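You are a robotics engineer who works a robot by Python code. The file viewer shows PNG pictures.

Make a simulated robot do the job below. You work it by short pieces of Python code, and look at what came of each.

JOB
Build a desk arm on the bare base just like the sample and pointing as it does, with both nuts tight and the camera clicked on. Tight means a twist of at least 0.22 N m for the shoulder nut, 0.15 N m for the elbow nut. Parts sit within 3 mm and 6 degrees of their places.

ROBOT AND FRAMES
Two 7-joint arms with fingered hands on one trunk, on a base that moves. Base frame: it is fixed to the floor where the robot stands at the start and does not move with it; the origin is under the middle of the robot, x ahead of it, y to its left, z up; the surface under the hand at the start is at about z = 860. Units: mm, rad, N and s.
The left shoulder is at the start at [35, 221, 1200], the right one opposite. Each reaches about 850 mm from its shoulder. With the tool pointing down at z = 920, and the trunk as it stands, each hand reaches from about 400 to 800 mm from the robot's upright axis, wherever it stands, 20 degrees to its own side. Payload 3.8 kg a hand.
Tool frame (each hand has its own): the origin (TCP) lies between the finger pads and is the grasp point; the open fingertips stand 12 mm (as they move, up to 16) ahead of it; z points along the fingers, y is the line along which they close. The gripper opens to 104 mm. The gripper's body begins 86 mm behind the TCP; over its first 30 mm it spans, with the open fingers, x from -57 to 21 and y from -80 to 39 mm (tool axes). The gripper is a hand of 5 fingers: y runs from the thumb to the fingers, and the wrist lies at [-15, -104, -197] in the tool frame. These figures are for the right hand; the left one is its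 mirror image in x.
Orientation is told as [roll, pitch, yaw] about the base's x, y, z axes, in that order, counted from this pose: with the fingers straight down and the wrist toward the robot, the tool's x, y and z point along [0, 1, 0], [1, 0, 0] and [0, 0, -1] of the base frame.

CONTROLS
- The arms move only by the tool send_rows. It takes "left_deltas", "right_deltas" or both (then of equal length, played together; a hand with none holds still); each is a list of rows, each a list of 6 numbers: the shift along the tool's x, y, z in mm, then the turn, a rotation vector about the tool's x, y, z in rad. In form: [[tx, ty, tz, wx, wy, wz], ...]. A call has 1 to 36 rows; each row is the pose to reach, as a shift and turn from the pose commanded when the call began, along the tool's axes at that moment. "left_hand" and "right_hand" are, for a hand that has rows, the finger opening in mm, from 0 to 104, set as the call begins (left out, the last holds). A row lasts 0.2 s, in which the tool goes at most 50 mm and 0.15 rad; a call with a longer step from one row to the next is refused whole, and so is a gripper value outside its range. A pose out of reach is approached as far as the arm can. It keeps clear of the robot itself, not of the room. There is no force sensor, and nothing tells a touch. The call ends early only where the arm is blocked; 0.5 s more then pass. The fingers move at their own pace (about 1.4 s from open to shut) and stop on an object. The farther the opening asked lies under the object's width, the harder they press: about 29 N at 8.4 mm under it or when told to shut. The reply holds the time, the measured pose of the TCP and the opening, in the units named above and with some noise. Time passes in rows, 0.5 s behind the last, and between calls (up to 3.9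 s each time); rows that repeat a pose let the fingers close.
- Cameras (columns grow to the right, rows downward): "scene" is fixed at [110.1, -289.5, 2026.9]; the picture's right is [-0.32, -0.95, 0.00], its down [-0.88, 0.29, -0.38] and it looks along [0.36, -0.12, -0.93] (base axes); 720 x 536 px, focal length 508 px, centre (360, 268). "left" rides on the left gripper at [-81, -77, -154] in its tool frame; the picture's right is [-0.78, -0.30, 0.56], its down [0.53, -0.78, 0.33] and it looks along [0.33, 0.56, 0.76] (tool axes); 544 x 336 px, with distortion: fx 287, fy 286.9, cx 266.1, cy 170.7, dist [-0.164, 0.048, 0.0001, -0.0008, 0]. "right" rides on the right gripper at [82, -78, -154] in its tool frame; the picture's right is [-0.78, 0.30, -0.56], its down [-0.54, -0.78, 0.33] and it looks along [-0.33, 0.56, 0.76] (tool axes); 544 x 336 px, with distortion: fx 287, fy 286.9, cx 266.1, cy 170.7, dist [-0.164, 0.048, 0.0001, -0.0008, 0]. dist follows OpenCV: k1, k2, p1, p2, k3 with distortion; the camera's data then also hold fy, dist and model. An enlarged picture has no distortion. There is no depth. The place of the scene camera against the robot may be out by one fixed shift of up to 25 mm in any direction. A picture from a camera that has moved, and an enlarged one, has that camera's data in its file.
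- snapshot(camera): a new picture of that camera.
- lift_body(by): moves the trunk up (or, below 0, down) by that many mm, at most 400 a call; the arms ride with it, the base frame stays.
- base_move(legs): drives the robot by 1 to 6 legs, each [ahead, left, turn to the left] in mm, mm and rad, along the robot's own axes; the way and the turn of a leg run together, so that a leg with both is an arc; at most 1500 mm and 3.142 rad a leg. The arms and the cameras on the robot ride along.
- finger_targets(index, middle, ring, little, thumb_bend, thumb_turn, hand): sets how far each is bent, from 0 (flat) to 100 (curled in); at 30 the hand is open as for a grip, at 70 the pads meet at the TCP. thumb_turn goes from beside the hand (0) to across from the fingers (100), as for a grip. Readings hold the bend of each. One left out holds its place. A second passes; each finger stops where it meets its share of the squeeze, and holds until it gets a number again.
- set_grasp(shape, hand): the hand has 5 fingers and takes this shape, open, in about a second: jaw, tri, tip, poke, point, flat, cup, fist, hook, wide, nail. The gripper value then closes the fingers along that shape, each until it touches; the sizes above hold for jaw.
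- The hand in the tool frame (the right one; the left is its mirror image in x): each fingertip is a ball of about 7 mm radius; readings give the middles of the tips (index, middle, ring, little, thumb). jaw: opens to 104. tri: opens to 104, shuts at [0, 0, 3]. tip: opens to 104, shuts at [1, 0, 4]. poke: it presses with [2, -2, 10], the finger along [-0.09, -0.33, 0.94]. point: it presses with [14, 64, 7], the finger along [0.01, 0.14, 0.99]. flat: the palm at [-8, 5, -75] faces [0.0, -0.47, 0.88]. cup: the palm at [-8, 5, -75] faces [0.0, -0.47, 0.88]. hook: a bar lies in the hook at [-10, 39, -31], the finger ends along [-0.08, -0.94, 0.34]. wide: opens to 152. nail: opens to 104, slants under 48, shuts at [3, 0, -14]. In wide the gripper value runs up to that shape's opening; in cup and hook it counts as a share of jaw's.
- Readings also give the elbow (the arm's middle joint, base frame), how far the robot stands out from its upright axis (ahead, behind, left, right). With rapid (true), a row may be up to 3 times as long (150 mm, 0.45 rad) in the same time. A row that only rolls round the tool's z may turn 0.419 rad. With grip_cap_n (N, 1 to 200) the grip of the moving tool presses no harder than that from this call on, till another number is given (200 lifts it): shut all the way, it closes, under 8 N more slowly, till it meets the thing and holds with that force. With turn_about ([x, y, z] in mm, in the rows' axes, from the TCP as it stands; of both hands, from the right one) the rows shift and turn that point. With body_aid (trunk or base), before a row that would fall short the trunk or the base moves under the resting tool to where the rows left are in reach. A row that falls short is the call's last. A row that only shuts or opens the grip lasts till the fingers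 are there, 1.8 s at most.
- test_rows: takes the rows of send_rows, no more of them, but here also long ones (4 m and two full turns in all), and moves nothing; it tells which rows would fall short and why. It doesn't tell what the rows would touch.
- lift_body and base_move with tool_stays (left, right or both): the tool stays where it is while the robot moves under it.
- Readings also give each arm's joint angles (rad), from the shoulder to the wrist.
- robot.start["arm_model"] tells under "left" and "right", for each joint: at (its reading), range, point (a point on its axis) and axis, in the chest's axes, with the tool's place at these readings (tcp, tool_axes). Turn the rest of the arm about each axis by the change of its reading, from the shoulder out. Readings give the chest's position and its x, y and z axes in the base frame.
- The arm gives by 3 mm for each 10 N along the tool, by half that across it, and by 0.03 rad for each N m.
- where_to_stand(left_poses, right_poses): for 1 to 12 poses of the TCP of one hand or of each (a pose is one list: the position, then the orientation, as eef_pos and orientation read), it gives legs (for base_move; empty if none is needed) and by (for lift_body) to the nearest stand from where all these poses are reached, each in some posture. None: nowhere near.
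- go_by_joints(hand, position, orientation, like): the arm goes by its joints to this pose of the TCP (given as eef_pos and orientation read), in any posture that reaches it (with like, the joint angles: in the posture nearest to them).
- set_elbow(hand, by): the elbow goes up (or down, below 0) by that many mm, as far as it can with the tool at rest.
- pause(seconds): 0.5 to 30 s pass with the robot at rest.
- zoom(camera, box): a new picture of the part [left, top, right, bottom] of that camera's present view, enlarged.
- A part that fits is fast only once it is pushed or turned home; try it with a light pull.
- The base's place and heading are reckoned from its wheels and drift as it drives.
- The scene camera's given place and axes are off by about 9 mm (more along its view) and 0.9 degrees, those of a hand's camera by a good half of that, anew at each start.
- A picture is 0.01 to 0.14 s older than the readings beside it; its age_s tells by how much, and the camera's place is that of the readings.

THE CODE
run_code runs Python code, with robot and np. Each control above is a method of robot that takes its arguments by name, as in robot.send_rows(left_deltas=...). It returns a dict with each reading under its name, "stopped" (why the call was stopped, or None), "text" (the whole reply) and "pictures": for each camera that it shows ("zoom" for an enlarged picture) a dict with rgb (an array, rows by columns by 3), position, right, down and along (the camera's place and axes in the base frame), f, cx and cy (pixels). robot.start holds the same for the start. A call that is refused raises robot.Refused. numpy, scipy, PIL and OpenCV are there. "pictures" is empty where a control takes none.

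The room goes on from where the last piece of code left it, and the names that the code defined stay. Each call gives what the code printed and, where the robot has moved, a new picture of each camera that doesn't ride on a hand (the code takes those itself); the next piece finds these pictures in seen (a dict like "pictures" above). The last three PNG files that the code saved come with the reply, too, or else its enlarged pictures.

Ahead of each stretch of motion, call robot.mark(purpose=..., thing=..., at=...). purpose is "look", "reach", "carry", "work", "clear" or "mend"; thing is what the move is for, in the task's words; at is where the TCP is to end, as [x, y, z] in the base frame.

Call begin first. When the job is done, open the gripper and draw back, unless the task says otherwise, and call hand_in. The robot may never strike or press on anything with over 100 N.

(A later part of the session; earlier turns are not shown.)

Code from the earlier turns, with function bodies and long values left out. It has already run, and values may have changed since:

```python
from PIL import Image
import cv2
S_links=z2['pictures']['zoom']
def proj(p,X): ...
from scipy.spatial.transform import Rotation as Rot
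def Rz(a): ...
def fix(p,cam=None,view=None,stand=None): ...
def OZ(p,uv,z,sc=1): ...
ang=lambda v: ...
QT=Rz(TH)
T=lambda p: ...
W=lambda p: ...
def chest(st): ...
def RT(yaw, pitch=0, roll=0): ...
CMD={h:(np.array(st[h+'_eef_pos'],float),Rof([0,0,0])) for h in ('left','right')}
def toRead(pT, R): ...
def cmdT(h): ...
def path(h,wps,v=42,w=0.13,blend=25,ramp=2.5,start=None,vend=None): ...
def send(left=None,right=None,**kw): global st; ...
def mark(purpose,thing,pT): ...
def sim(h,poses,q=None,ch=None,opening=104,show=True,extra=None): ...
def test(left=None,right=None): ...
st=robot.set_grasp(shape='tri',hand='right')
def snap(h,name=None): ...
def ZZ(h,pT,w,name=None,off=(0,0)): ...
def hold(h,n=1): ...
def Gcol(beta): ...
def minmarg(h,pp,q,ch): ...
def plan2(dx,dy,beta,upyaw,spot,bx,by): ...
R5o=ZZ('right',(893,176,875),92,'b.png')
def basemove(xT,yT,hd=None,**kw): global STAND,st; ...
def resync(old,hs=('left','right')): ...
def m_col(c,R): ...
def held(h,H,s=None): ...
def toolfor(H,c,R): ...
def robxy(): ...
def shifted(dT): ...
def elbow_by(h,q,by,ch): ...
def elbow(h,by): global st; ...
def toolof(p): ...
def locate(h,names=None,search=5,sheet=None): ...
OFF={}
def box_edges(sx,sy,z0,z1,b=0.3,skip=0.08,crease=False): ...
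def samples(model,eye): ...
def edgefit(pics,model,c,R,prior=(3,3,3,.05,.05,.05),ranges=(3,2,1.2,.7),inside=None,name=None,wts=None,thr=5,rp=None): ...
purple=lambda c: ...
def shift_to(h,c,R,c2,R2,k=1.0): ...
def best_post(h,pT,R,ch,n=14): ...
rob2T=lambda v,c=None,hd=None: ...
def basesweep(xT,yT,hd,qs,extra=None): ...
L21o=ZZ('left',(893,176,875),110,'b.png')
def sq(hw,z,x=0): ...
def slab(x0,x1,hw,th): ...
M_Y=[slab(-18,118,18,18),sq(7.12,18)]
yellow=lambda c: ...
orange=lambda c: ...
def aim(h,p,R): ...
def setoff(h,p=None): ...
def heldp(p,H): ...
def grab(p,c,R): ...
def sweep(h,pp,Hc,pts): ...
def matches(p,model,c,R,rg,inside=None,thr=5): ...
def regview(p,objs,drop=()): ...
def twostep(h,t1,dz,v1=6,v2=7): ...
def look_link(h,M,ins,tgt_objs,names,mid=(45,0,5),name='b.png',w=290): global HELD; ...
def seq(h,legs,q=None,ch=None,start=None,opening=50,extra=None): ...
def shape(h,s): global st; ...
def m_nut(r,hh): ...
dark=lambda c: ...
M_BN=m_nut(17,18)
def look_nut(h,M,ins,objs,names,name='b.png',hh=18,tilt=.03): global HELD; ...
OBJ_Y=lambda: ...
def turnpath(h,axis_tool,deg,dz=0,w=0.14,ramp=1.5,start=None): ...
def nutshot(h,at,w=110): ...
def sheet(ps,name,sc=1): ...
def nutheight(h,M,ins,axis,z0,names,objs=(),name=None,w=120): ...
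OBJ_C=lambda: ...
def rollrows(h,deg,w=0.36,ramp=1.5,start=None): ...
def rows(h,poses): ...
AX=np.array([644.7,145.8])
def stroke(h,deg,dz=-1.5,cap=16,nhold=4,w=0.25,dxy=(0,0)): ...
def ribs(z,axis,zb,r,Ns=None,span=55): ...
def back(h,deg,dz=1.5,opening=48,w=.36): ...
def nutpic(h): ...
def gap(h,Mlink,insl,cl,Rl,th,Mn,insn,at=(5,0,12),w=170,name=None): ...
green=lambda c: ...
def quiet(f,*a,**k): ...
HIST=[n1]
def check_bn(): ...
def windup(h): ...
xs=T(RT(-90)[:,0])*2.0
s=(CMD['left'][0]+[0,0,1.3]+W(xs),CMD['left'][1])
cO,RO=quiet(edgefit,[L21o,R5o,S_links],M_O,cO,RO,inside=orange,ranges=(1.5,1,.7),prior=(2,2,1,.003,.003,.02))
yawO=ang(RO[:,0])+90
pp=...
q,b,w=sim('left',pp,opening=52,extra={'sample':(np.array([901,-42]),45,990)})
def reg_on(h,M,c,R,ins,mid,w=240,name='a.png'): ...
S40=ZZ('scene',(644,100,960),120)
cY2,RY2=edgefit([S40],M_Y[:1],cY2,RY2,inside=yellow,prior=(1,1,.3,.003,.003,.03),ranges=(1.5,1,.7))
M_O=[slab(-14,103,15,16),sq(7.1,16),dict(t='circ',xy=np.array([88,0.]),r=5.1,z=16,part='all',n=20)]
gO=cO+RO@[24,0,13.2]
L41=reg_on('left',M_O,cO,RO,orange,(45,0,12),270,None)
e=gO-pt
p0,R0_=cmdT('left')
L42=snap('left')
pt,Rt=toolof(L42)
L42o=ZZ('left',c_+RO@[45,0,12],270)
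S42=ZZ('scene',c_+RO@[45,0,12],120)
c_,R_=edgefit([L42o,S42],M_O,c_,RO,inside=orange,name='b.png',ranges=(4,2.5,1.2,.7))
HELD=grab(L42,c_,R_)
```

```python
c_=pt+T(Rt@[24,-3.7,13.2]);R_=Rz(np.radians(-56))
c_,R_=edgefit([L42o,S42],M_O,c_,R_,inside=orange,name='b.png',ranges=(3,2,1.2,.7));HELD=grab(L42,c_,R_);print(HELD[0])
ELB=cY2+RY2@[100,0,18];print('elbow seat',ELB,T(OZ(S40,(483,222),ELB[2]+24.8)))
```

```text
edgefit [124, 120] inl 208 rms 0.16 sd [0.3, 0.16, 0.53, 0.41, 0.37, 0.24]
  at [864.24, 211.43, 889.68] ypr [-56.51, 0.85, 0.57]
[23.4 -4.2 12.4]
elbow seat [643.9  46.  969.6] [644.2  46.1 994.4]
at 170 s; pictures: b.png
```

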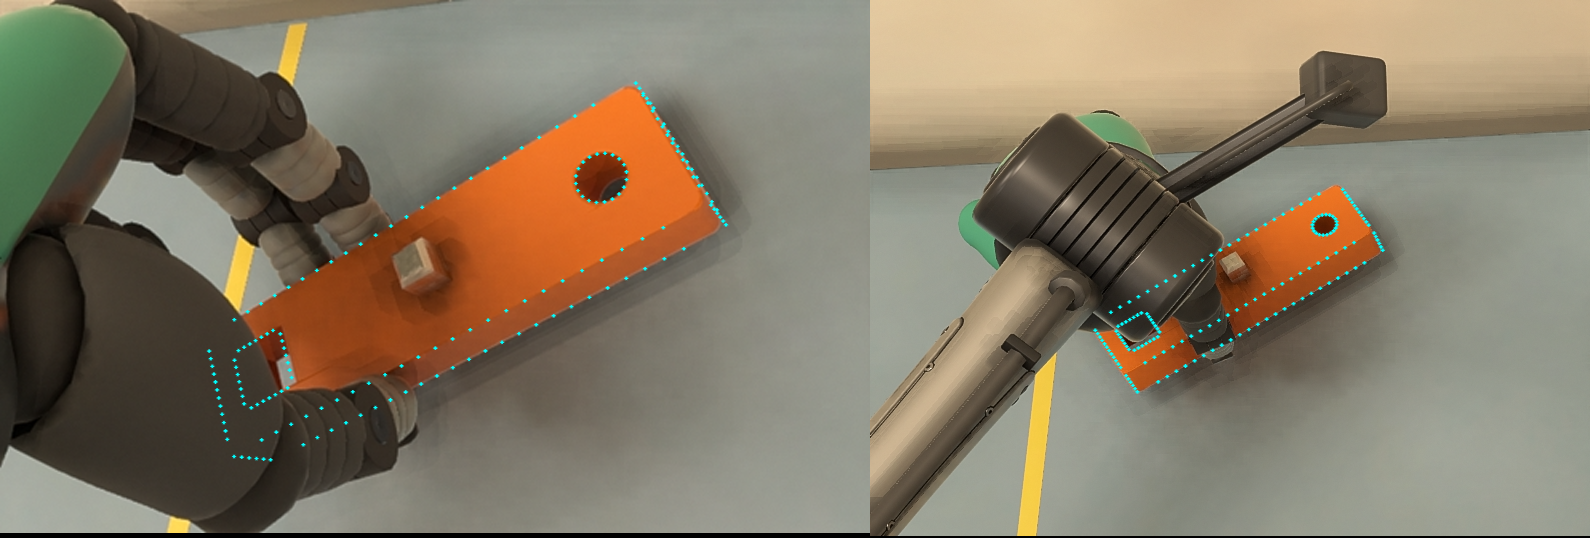

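```python
ELB=np.array([644.05,46.05,969.6]);ROt=Rz(np.radians(ang(RY2[:,0])-90))
t1=shift_to('left',c_,R_,ELB+[0,0,32],ROt)
p0,R0_=cmdT('left');Hc=(R0_.T@W(c_-p0),R0_.T@QT@R_)
pp=path('left',[(p0+[-25,0,90],RT(20)),((700,95,1040),RT(-60)),(t1[0]+[8,5,14],t1[1]),t1],v=36,w=.13,blend=20)
q,b,w=sim('left',pp,opening=32,extra={'nut':(AX,18,990)});print(minmarg('left',pp,np.array(st['left_joint angles']),chest(st)));test(left=pp)
print(np.array([X.ravel() for X in sweep('left',pp,Hc,[(0,0,0),(103,0,0)])])[::3])
assert w<2
send(left=pp)
c_,R_=look_link('left',M_O,orange,[(cY2+RY2@[50,0,10],260,M_Y[:1],cY2,RY2,lambda c:yellow(c) and not orange(c))],['bNL','bNR'],mid=(40,0,8),w=270)
```

```text
left 21 rows; miss 0.0 {'sign': (89, 'palm', 20), 'wallR': (815, 'finger', 20), 'wallB': (61, 'finger', 0), 'nut': (48, 'finger', 15)} elbow [ 428.7  388.6 1159.3] q [1.43, 0.87, -1.26, 1.81, 1.84, -1.22, -0.63]
(0.7, 4)
every row is in reach
[[ 862.6  211.8  896.7  917.7  124.8  895.1]
 [ 841.4  213.8  974.4  873.8  116.1  972.8]
 [ 807.3  192.6  993.1  802.4   89.8  991.5]
 [ 773.5  166.6 1006.1  731.3   72.6 1004.6]
 [ 739.6  137.1 1019.1  665.9   65.1 1017.6]
 [ 701.9  101.1 1025.4  607.    61.  1024.2]
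 [ 656.6   56.3 1013.7  553.7   51.6 1013.5]]
left at [ 618.7   32.4 1016.5] ypr [-89.1   0.2  -1. ] off [-2.9 -4.1  2.9] [-1.  3.  8.] open 20.6 elbow [ 431.1  388.4 1165. ] q [1.449, 0.867, -1.265, 1.817, 1.841, -1.213, -0.611]
left [('bNR', np.float64(12.0), np.float64(0.3))]
view fix [-0.18, -0.24, 0.18] [ 0.7 -0.5 -1. ] n [49] spots 2.7 tool [ 618.9   30.3 1016.2] [-89.1   0.3  -1. ] off [-2.6 -6.2  2.6]
edgefit [123, 113] inl 229 rms 0.16 sd [0.09, 0.15, 0.24, 0.4, 0.21, 0.11]
  at [641.6, 34.75, 1002.38] ypr [-178.56, -0.6, -0.48]
edgefit [122] inl 121 rms 0.13 sd [0.11, 0.26, 0.41, 0.5, 0.4, 0.21]
  at [641.77, 34.52, 1002.01] ypr [-178.41, -0.28, -0.12]
in hand [23.  -4.  13.4] [[-8.6, 15.8, 4.4], [7.2, 17.1, 4.1], [25.1, -3.6, -64.9], [37.9, -4.7, -71.6], [0.1, -23.5, 2.8]]
at 175 s; pictures: scene, b.png
```

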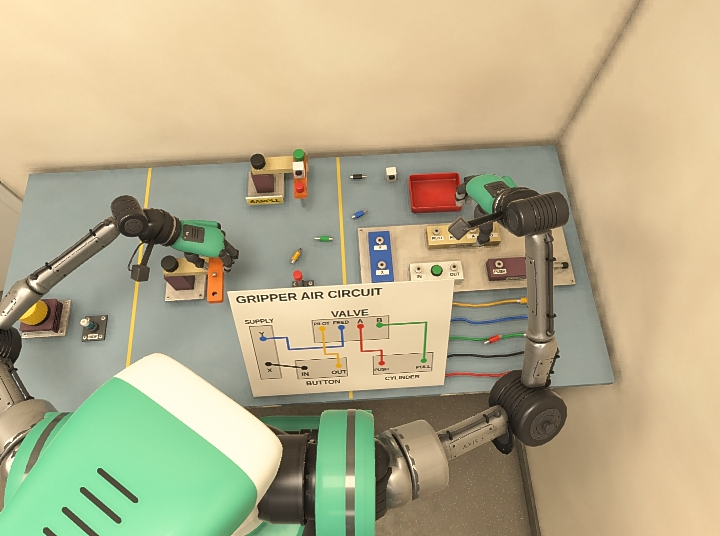

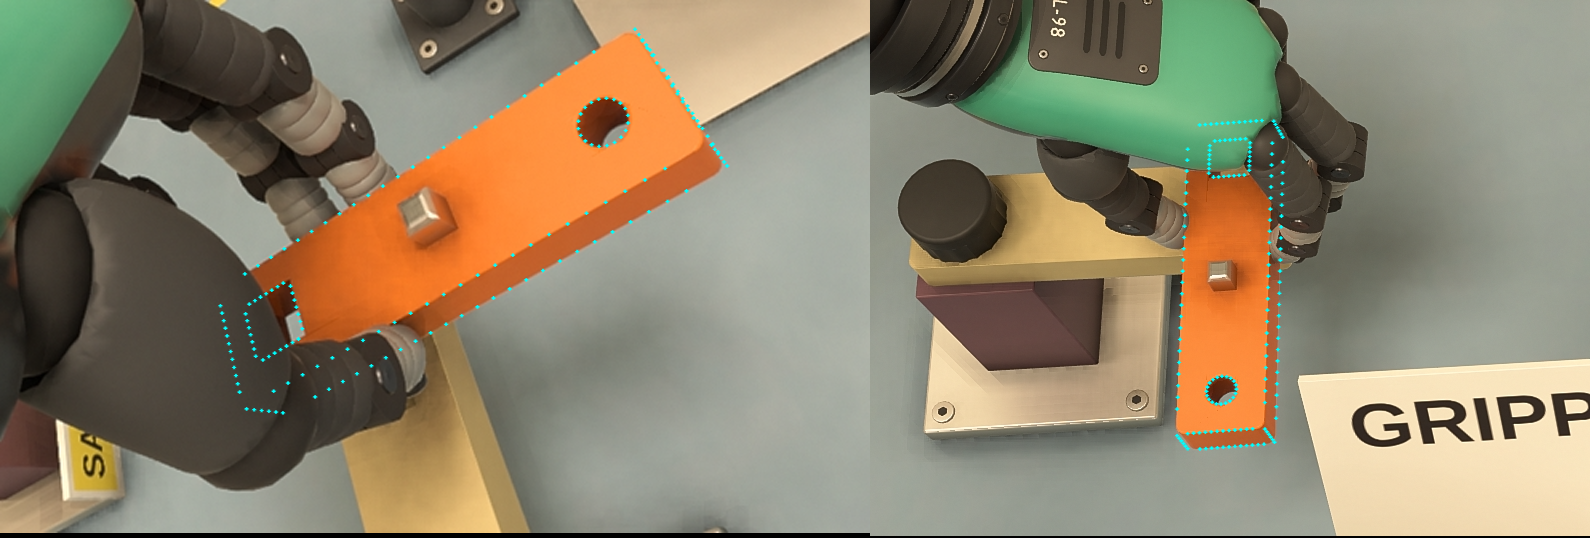

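```python
t1=shift_to('left',c_,R_,ELB+[0,0,31.5],ROt)
send(left=twostep('left',t1,12.5,v1=7,v2=6))
OBJ_Y2=lambda:[(cY2+RY2@[50,0,10],260,M_Y[:1],cY2,RY2,lambda c:yellow(c) and not orange(c))]
c_,R_=look_link('left',M_O,orange,OBJ_Y2(),['bNL','bNR','phs'],mid=(40,0,8),w=270)
```

```text
left at [622.9  45.1 998.7] ypr [-90.7  -0.2  -0.6] off [-1.  -3.3 -0.9] [-0.  6.  8.] open 20.6 elbow [ 423.3  396.2 1149.7] q [1.405, 0.894, -1.258, 1.801, 1.852, -1.206, -0.7]
left [('bNR', np.float64(11.6), np.float64(0.5))]
view fix [-0.07, 0.37, -0.29] [ 0.5  0.1 -0.4] n [39] spots 0.0 tool [622.9  42.8 999.7] [-90.8  -0.2  -0.6] off [-1.  -5.7  0.1]
edgefit [123, 110] inl 216 rms 0.16 sd [0.08, 0.15, 0.26, 0.41, 0.21, 0.11]
  at [646.02, 46.55, 986.23] ypr [179.71, -0.03, -0.15]
edgefit [122] inl 121 rms 0.14 sd [0.1, 0.28, 0.43, 0.5, 0.4, 0.21]
  at [646.01, 46.24, 985.76] ypr [179.85, 0.34, 0.22]
in hand [23.1 -4.1 13.2] [[-8.6, 15.8, 4.4], [7.2, 17.1, 4.1], [25.1, -3.6, -64.9], [37.9, -4.7, -71.6], [0.1, -23.5, 2.8]]
at 176 s; pictures: scene, b.png
```

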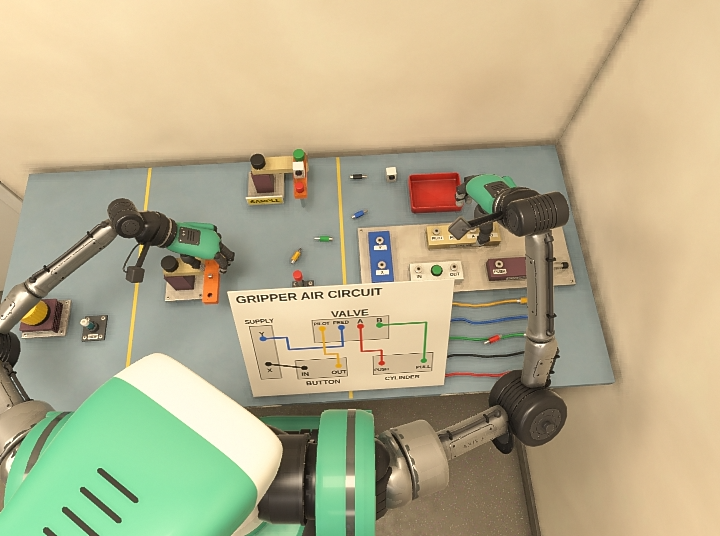

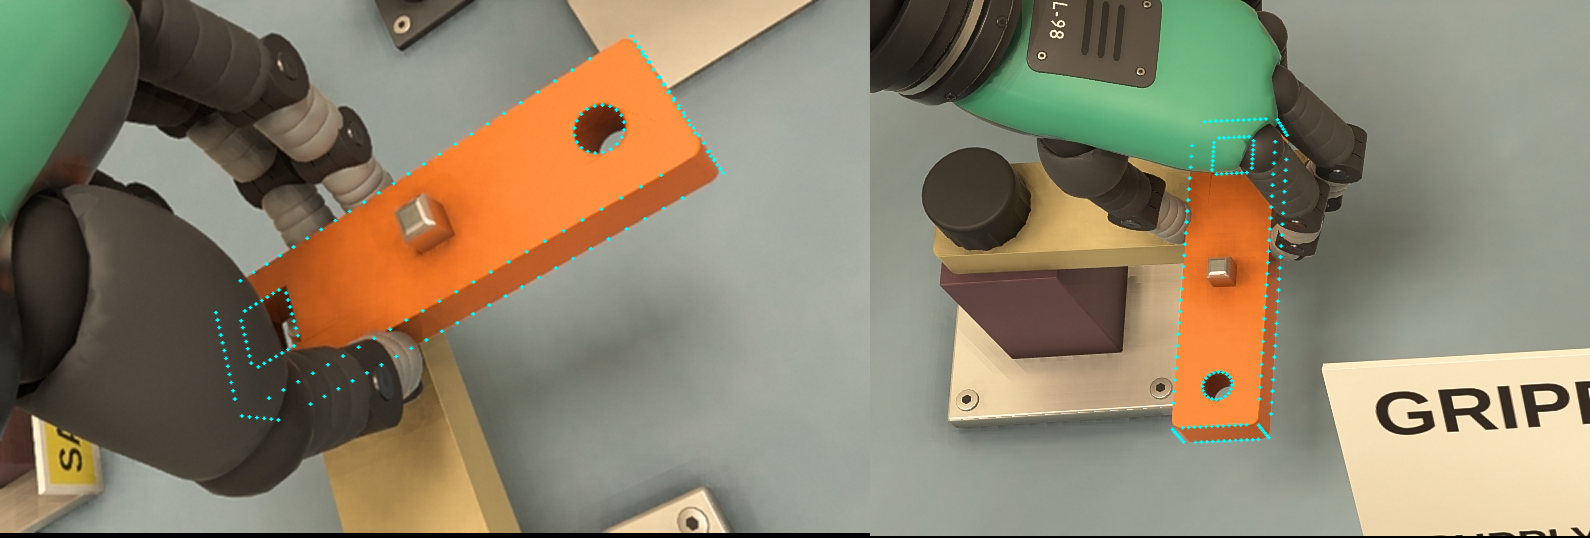

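```python
t1=shift_to('left',c_,R_,ELB+[0,0,16.8],ROt,k=0.7)
pp=path('left',[t1],v=3,w=.04,ramp=1);pp+=[pp[-1]]
pp+=path('left',[(t1[0]-[0,0,6.5],t1[1])],start=pp[-1],v=3,ramp=1)
send(left=pp)
c_,R_=look_link('left',M_O,orange,OBJ_Y2(),['bNL','bNR','phs'],mid=(40,0,8),w=270)
```

```text
left at [621.8  43.8 995.2] ypr [-90.7  -0.2  -0.5] off [-0.2 -4.2  1.9] [1. 4. 8.] open 20.7 elbow [ 425.3  396.5 1155.1] q [1.424, 0.901, -1.292, 1.812, 1.859, -1.182, -0.7]
left [('bNR', np.float64(11.7), np.float64(0.2))]
view fix [-0.03, 0.08, -0.04] [0.  0.3 0.2] n [40] spots 0.1 tool [620.9  42.2 995.9] [-90.8  -0.3  -0.5] off [-1.1 -5.7  2.6]
edgefit [124, 109] inl 223 rms 0.16 sd [0.08, 0.15, 0.23, 0.42, 0.2, 0.11]
  at [644.01, 45.56, 981.85] ypr [179.69, 0.46, 0.01]
edgefit [125] inl 123 rms 0.12 sd [0.1, 0.25, 0.38, 0.48, 0.39, 0.21]
  at [644.03, 45.62, 982.04] ypr [179.79, 0.51, 0.43]
in hand [23.2 -3.7 13.8] [[-8.6, 15.8, 4.4], [7.2, 17.1, 4.1], [25.1, -3.6, -64.9], [37.9, -4.7, -71.6], [0.1, -23.5, 2.8]]
at 178 s; pictures: scene, b.png
```

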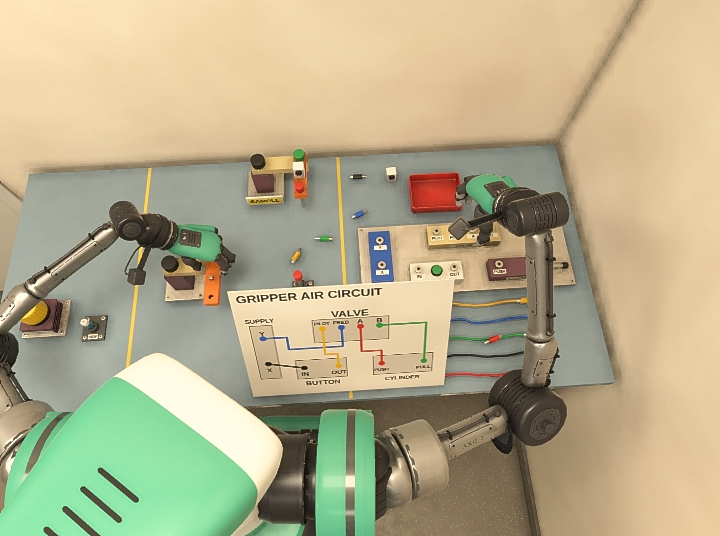

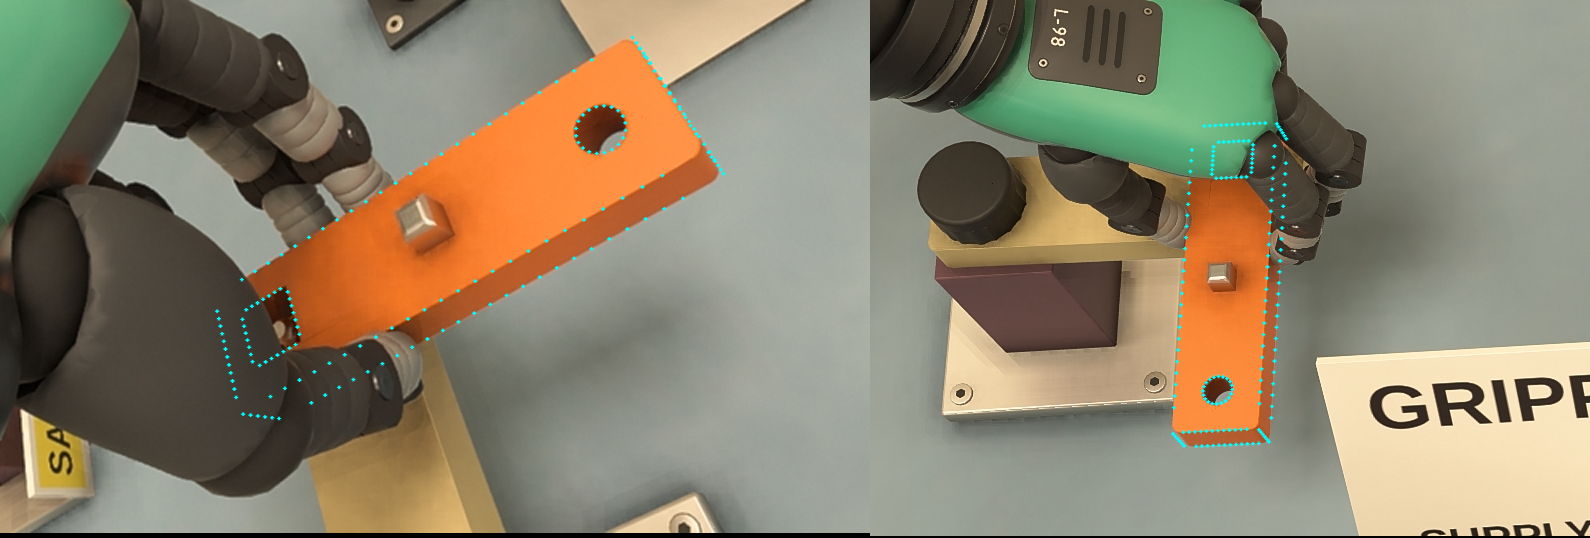

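```python
mark('work','orange forearm link',(621,42,983))
p0,R0_=cmdT('left')
send(left=path('left',[(p0+[0,0.5,-0.5],R0_),(p0+[0,0.5,-5.5],R0_)],v=2.5,ramp=1,blend=0))
c_,R_=look_link('left',M_O,orange,OBJ_Y2(),['bNL','bNR','phs'],mid=(40,0,8),w=270)
```

```text
left at [620.9  44.6 989.8] ypr [-90.8  -0.2  -0.5] off [-1.1 -3.8  2. ] [1. 4. 6.] open 21.0 elbow [ 424.2  400.  1152.8] q [1.412, 0.904, -1.293, 1.813, 1.855, -1.175, -0.709]
left [('bNR', np.float64(11.6), np.float64(0.7))]
view fix [0.72, 0.14, 1.22] [0.4 0.9 0.4] n [34] spots 0.6 tool [620.4  42.9 990.6] [-90.8  -0.3  -0.6] off [-1.6 -5.6  2.8]
edgefit [125, 109] inl 218 rms 0.19 sd [0.07, 0.16, 0.25, 0.43, 0.22, 0.12]
  at [643.8, 46.22, 976.87] ypr [179.67, 0.88, 0.52]
edgefit [124] inl 122 rms 0.12 sd [0.1, 0.25, 0.38, 0.49, 0.39, 0.2]
  at [643.8, 46.28, 976.95] ypr [179.69, 0.67, 0.86]
in hand [23.5 -3.7 13.5] [[-8.6, 15.8, 4.4], [9.3, 15.8, 3.8], [25.1, -3.6, -64.9], [37.9, -4.7, -71.6], [0.1, -23.5, 2.8]]
at 180 s; pictures: scene, b.png
```

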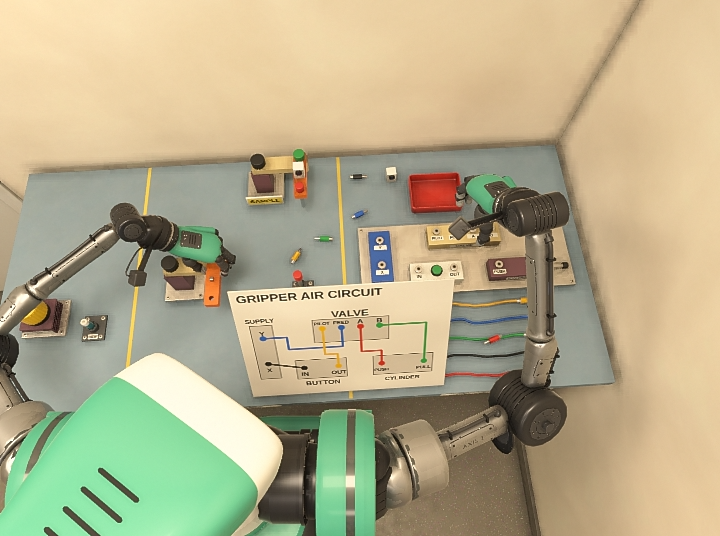

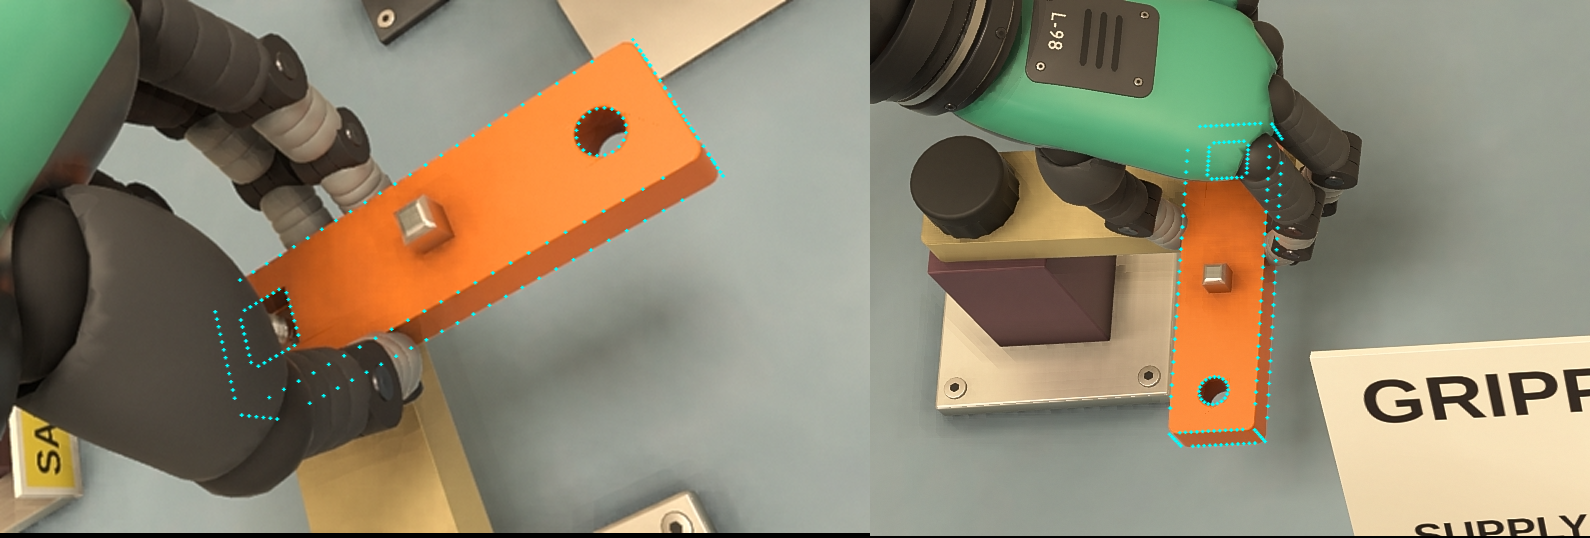

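```python
t1=shift_to('left',c_,R_,(643.95,46.15,ELB[2]-1.5),ROt,k=0.9)
send(left=path('left',[t1],v=3.2,w=.01,ramp=1))
c_,R_=look_link('left',M_O,orange,OBJ_Y2(),['bNL','bNR','phs'],mid=(40,0,8),w=270)
```

```text
left at [621.5  44.6 981.1] ypr [-91.    0.1  -1.4] off [-0.8 -3.7  1.8] [-1.  6.  2.] open 21.2 elbow [ 424.9  391.8 1147. ] q [1.401, 0.892, -1.3, 1.791, 1.855, -1.182, -0.719]
left [('bNR', np.float64(11.5), np.float64(0.5))]
view fix [0.2, 0.3, 0.27] [ 0.3 -0.   0.2] n [30] spots 0.1 tool [621.4  42.8 981.9] [-91.    0.1  -1.5] off [-0.9 -5.5  2.6]
edgefit [107, 110] inl 203 rms 0.16 sd [0.1, 0.16, 0.29, 0.42, 0.25, 0.12]
  at [644.91, 45.97, 968.95] ypr [179.17, 0.95, 0.41]
edgefit [105] inl 104 rms 0.12 sd [0.2, 0.29, 0.48, 0.5, 0.65, 0.32]
  at [645.07, 46.28, 969.71] ypr [179.32, 1.2, 0.73]
in hand [23.8 -3.6 12.3] [[-8.6, 15.8, 4.4], [9.3, 15.8, 3.8], [25.1, -3.6, -64.9], [37.9, -4.7, -71.6], [0.1, -23.5, 2.8]]
at 181 s; pictures: scene, b.png
```

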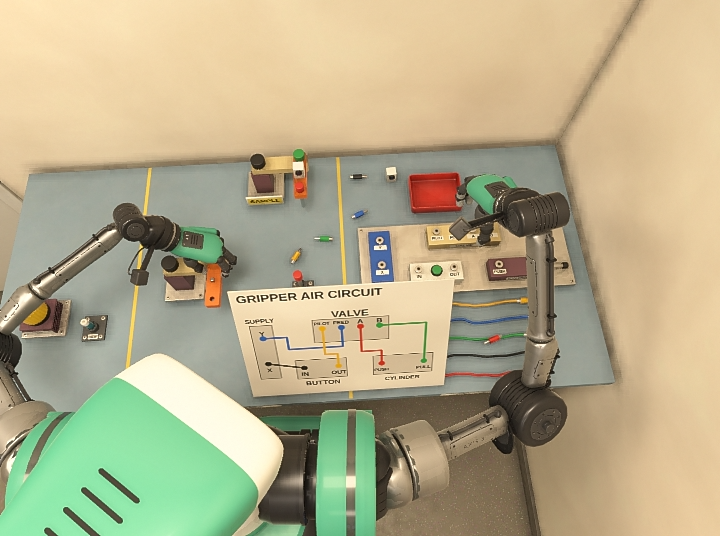

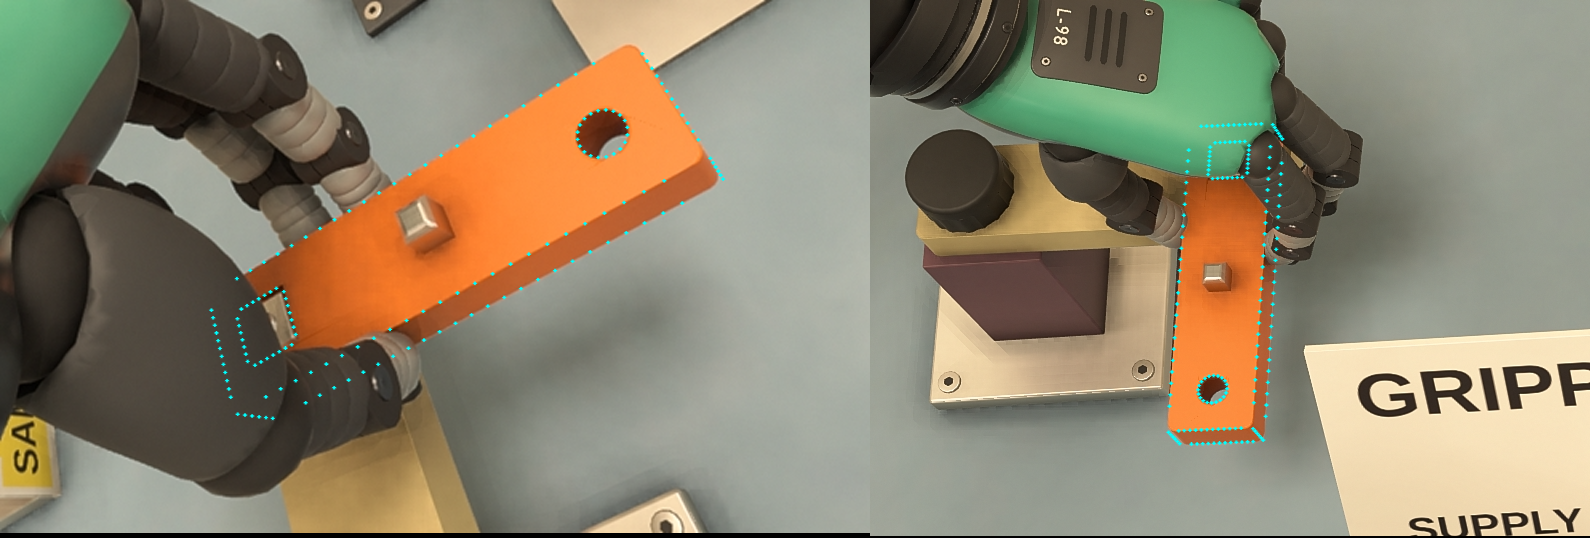

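```python
import inspect, time
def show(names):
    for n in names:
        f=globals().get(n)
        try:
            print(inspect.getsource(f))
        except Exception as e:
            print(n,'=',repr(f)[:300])
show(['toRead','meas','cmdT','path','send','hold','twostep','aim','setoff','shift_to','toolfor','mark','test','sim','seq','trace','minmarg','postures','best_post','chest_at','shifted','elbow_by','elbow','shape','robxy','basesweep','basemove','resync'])
```

```text
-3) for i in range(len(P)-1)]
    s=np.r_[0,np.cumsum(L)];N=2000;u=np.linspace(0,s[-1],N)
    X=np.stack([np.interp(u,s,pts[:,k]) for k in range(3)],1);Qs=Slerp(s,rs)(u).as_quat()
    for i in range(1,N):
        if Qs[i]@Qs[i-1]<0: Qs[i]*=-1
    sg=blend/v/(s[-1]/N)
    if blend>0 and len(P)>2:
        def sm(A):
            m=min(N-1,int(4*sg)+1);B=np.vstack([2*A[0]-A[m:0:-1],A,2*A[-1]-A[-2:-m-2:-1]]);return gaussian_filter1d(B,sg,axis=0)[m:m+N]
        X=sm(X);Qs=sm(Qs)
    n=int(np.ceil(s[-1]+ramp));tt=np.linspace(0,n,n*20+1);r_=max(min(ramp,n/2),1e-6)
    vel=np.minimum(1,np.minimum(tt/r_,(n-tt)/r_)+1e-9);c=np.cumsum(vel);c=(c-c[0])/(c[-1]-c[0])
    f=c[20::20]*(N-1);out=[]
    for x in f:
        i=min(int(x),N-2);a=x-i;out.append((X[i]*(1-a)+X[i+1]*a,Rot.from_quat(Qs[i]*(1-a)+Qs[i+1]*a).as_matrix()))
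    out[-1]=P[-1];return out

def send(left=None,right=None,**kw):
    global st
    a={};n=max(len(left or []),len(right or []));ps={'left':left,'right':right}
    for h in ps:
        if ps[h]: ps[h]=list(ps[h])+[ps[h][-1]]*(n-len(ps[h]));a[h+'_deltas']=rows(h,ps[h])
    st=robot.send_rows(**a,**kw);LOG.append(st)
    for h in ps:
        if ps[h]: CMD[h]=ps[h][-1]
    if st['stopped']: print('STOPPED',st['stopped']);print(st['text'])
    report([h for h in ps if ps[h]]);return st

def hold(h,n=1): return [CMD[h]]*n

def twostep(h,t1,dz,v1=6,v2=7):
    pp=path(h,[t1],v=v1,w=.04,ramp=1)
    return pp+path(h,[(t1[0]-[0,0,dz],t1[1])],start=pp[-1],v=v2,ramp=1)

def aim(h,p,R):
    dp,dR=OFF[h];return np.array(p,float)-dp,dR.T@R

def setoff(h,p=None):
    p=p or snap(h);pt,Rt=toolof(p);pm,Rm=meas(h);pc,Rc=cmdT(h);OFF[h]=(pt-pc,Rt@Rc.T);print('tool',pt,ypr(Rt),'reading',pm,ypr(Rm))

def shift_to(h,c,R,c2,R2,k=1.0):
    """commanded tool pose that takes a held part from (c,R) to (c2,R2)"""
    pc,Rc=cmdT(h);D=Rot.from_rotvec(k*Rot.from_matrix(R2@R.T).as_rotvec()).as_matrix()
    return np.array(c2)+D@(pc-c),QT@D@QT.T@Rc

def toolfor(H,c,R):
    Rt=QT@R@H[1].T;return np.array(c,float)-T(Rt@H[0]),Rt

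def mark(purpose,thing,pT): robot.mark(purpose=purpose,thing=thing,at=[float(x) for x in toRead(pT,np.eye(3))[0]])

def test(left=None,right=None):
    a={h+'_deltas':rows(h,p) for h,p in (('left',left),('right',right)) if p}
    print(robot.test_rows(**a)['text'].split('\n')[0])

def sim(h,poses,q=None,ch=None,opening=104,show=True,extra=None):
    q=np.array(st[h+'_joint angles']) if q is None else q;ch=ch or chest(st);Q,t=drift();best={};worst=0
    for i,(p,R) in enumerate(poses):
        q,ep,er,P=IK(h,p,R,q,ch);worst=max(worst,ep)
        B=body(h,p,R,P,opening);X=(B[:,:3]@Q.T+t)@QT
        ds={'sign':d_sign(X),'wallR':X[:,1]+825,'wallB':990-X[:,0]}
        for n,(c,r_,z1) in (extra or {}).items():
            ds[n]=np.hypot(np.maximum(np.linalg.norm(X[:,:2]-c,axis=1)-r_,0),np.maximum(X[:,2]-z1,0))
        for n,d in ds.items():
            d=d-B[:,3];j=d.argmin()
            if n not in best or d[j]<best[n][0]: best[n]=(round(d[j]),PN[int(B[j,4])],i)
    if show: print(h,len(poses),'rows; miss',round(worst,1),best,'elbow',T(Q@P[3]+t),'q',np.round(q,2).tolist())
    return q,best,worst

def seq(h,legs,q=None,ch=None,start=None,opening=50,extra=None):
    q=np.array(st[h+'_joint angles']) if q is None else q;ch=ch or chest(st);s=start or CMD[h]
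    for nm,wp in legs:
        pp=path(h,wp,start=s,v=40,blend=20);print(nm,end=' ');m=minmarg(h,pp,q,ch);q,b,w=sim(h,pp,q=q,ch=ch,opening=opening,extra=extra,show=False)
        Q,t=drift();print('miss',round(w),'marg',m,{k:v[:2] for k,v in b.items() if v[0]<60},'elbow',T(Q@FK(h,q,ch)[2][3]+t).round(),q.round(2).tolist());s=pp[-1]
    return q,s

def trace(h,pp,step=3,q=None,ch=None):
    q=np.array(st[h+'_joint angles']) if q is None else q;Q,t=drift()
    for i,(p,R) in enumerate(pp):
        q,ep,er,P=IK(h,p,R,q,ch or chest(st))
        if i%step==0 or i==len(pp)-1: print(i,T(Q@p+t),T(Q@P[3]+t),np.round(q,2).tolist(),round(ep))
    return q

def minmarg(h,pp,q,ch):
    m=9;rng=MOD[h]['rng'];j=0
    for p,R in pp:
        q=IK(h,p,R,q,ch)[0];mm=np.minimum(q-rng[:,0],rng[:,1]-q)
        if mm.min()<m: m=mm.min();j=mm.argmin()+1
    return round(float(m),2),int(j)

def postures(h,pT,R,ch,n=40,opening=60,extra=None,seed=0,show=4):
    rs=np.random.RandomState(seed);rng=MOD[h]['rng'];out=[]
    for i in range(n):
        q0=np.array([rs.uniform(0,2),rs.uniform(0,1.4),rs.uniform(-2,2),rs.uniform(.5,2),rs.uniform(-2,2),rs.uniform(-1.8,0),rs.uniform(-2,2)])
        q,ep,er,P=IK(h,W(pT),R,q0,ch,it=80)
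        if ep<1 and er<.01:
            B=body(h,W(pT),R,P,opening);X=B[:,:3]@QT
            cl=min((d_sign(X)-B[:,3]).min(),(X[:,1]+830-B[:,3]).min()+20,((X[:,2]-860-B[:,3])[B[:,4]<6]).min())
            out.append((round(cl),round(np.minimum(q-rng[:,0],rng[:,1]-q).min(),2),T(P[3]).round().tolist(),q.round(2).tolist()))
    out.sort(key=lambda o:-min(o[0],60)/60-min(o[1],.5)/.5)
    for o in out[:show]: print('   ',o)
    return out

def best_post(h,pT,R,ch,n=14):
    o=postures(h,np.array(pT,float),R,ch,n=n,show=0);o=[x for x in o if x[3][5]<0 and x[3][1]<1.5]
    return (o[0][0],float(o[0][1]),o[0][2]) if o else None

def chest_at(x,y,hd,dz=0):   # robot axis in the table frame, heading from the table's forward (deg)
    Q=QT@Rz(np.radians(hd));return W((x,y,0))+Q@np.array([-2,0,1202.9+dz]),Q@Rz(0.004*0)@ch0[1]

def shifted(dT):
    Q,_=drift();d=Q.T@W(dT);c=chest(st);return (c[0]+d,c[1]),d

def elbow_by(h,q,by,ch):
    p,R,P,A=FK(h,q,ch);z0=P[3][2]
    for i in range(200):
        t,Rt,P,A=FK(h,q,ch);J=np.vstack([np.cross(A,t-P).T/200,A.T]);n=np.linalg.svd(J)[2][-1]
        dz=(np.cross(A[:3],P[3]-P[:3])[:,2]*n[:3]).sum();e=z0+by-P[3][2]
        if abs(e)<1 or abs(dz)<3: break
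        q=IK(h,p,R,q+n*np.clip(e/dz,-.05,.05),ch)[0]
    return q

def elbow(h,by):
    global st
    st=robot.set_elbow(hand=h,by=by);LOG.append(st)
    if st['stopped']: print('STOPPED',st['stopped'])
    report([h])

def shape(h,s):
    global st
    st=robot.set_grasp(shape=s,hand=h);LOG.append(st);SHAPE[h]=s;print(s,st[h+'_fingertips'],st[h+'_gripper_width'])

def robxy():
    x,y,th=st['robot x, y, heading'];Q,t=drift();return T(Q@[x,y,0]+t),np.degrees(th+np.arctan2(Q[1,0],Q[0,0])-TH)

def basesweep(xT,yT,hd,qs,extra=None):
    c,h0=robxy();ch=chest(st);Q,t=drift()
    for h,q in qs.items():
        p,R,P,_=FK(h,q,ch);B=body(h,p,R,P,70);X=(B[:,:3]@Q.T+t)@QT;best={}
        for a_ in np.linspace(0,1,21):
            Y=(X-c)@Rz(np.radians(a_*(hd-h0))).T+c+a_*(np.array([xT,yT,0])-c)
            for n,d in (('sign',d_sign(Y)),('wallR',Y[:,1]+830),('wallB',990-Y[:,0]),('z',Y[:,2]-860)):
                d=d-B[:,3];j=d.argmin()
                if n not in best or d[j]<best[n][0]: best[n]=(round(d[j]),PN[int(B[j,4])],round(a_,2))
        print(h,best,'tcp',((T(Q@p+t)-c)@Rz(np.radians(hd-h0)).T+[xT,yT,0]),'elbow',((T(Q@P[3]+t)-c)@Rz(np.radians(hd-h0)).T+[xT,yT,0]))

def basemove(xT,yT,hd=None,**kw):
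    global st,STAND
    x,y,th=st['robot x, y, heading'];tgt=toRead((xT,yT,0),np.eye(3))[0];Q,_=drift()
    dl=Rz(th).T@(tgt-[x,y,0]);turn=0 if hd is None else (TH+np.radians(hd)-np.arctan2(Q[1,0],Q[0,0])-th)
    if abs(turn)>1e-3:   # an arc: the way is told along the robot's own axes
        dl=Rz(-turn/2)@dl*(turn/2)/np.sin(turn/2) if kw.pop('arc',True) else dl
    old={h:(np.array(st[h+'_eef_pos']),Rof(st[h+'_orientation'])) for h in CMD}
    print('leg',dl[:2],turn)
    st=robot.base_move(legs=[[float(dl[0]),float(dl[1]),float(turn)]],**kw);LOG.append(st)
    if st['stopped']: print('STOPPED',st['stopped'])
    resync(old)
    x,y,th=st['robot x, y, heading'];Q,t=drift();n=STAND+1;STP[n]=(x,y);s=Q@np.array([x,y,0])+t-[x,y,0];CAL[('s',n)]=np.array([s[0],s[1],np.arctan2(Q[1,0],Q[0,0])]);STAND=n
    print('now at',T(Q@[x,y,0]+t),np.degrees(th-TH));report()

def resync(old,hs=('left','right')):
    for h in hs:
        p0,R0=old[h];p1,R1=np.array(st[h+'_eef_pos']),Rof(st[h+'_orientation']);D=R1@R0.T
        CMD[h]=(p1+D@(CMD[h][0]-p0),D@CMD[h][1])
at 181 s; pictures: none, as the robot has not moved
```

```python
s=snap('scene');Image.fromarray(cv2.resize(s['rgb'],None,fx=2,fy=2,interpolation=cv2.INTER_CUBIC)).save('a.png')
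p=snap('left');Image.fromarray(cv2.resize(p['rgb'],None,fx=2,fy=2,interpolation=cv2.INTER_CUBIC)).save('b.png')
z=ZZ('scene',(860,-130,980),160);Image.fromarray(z['rgb']).save('c.png')
```

```text
at 181 s; pictures: a.png, b.png, c.png
```

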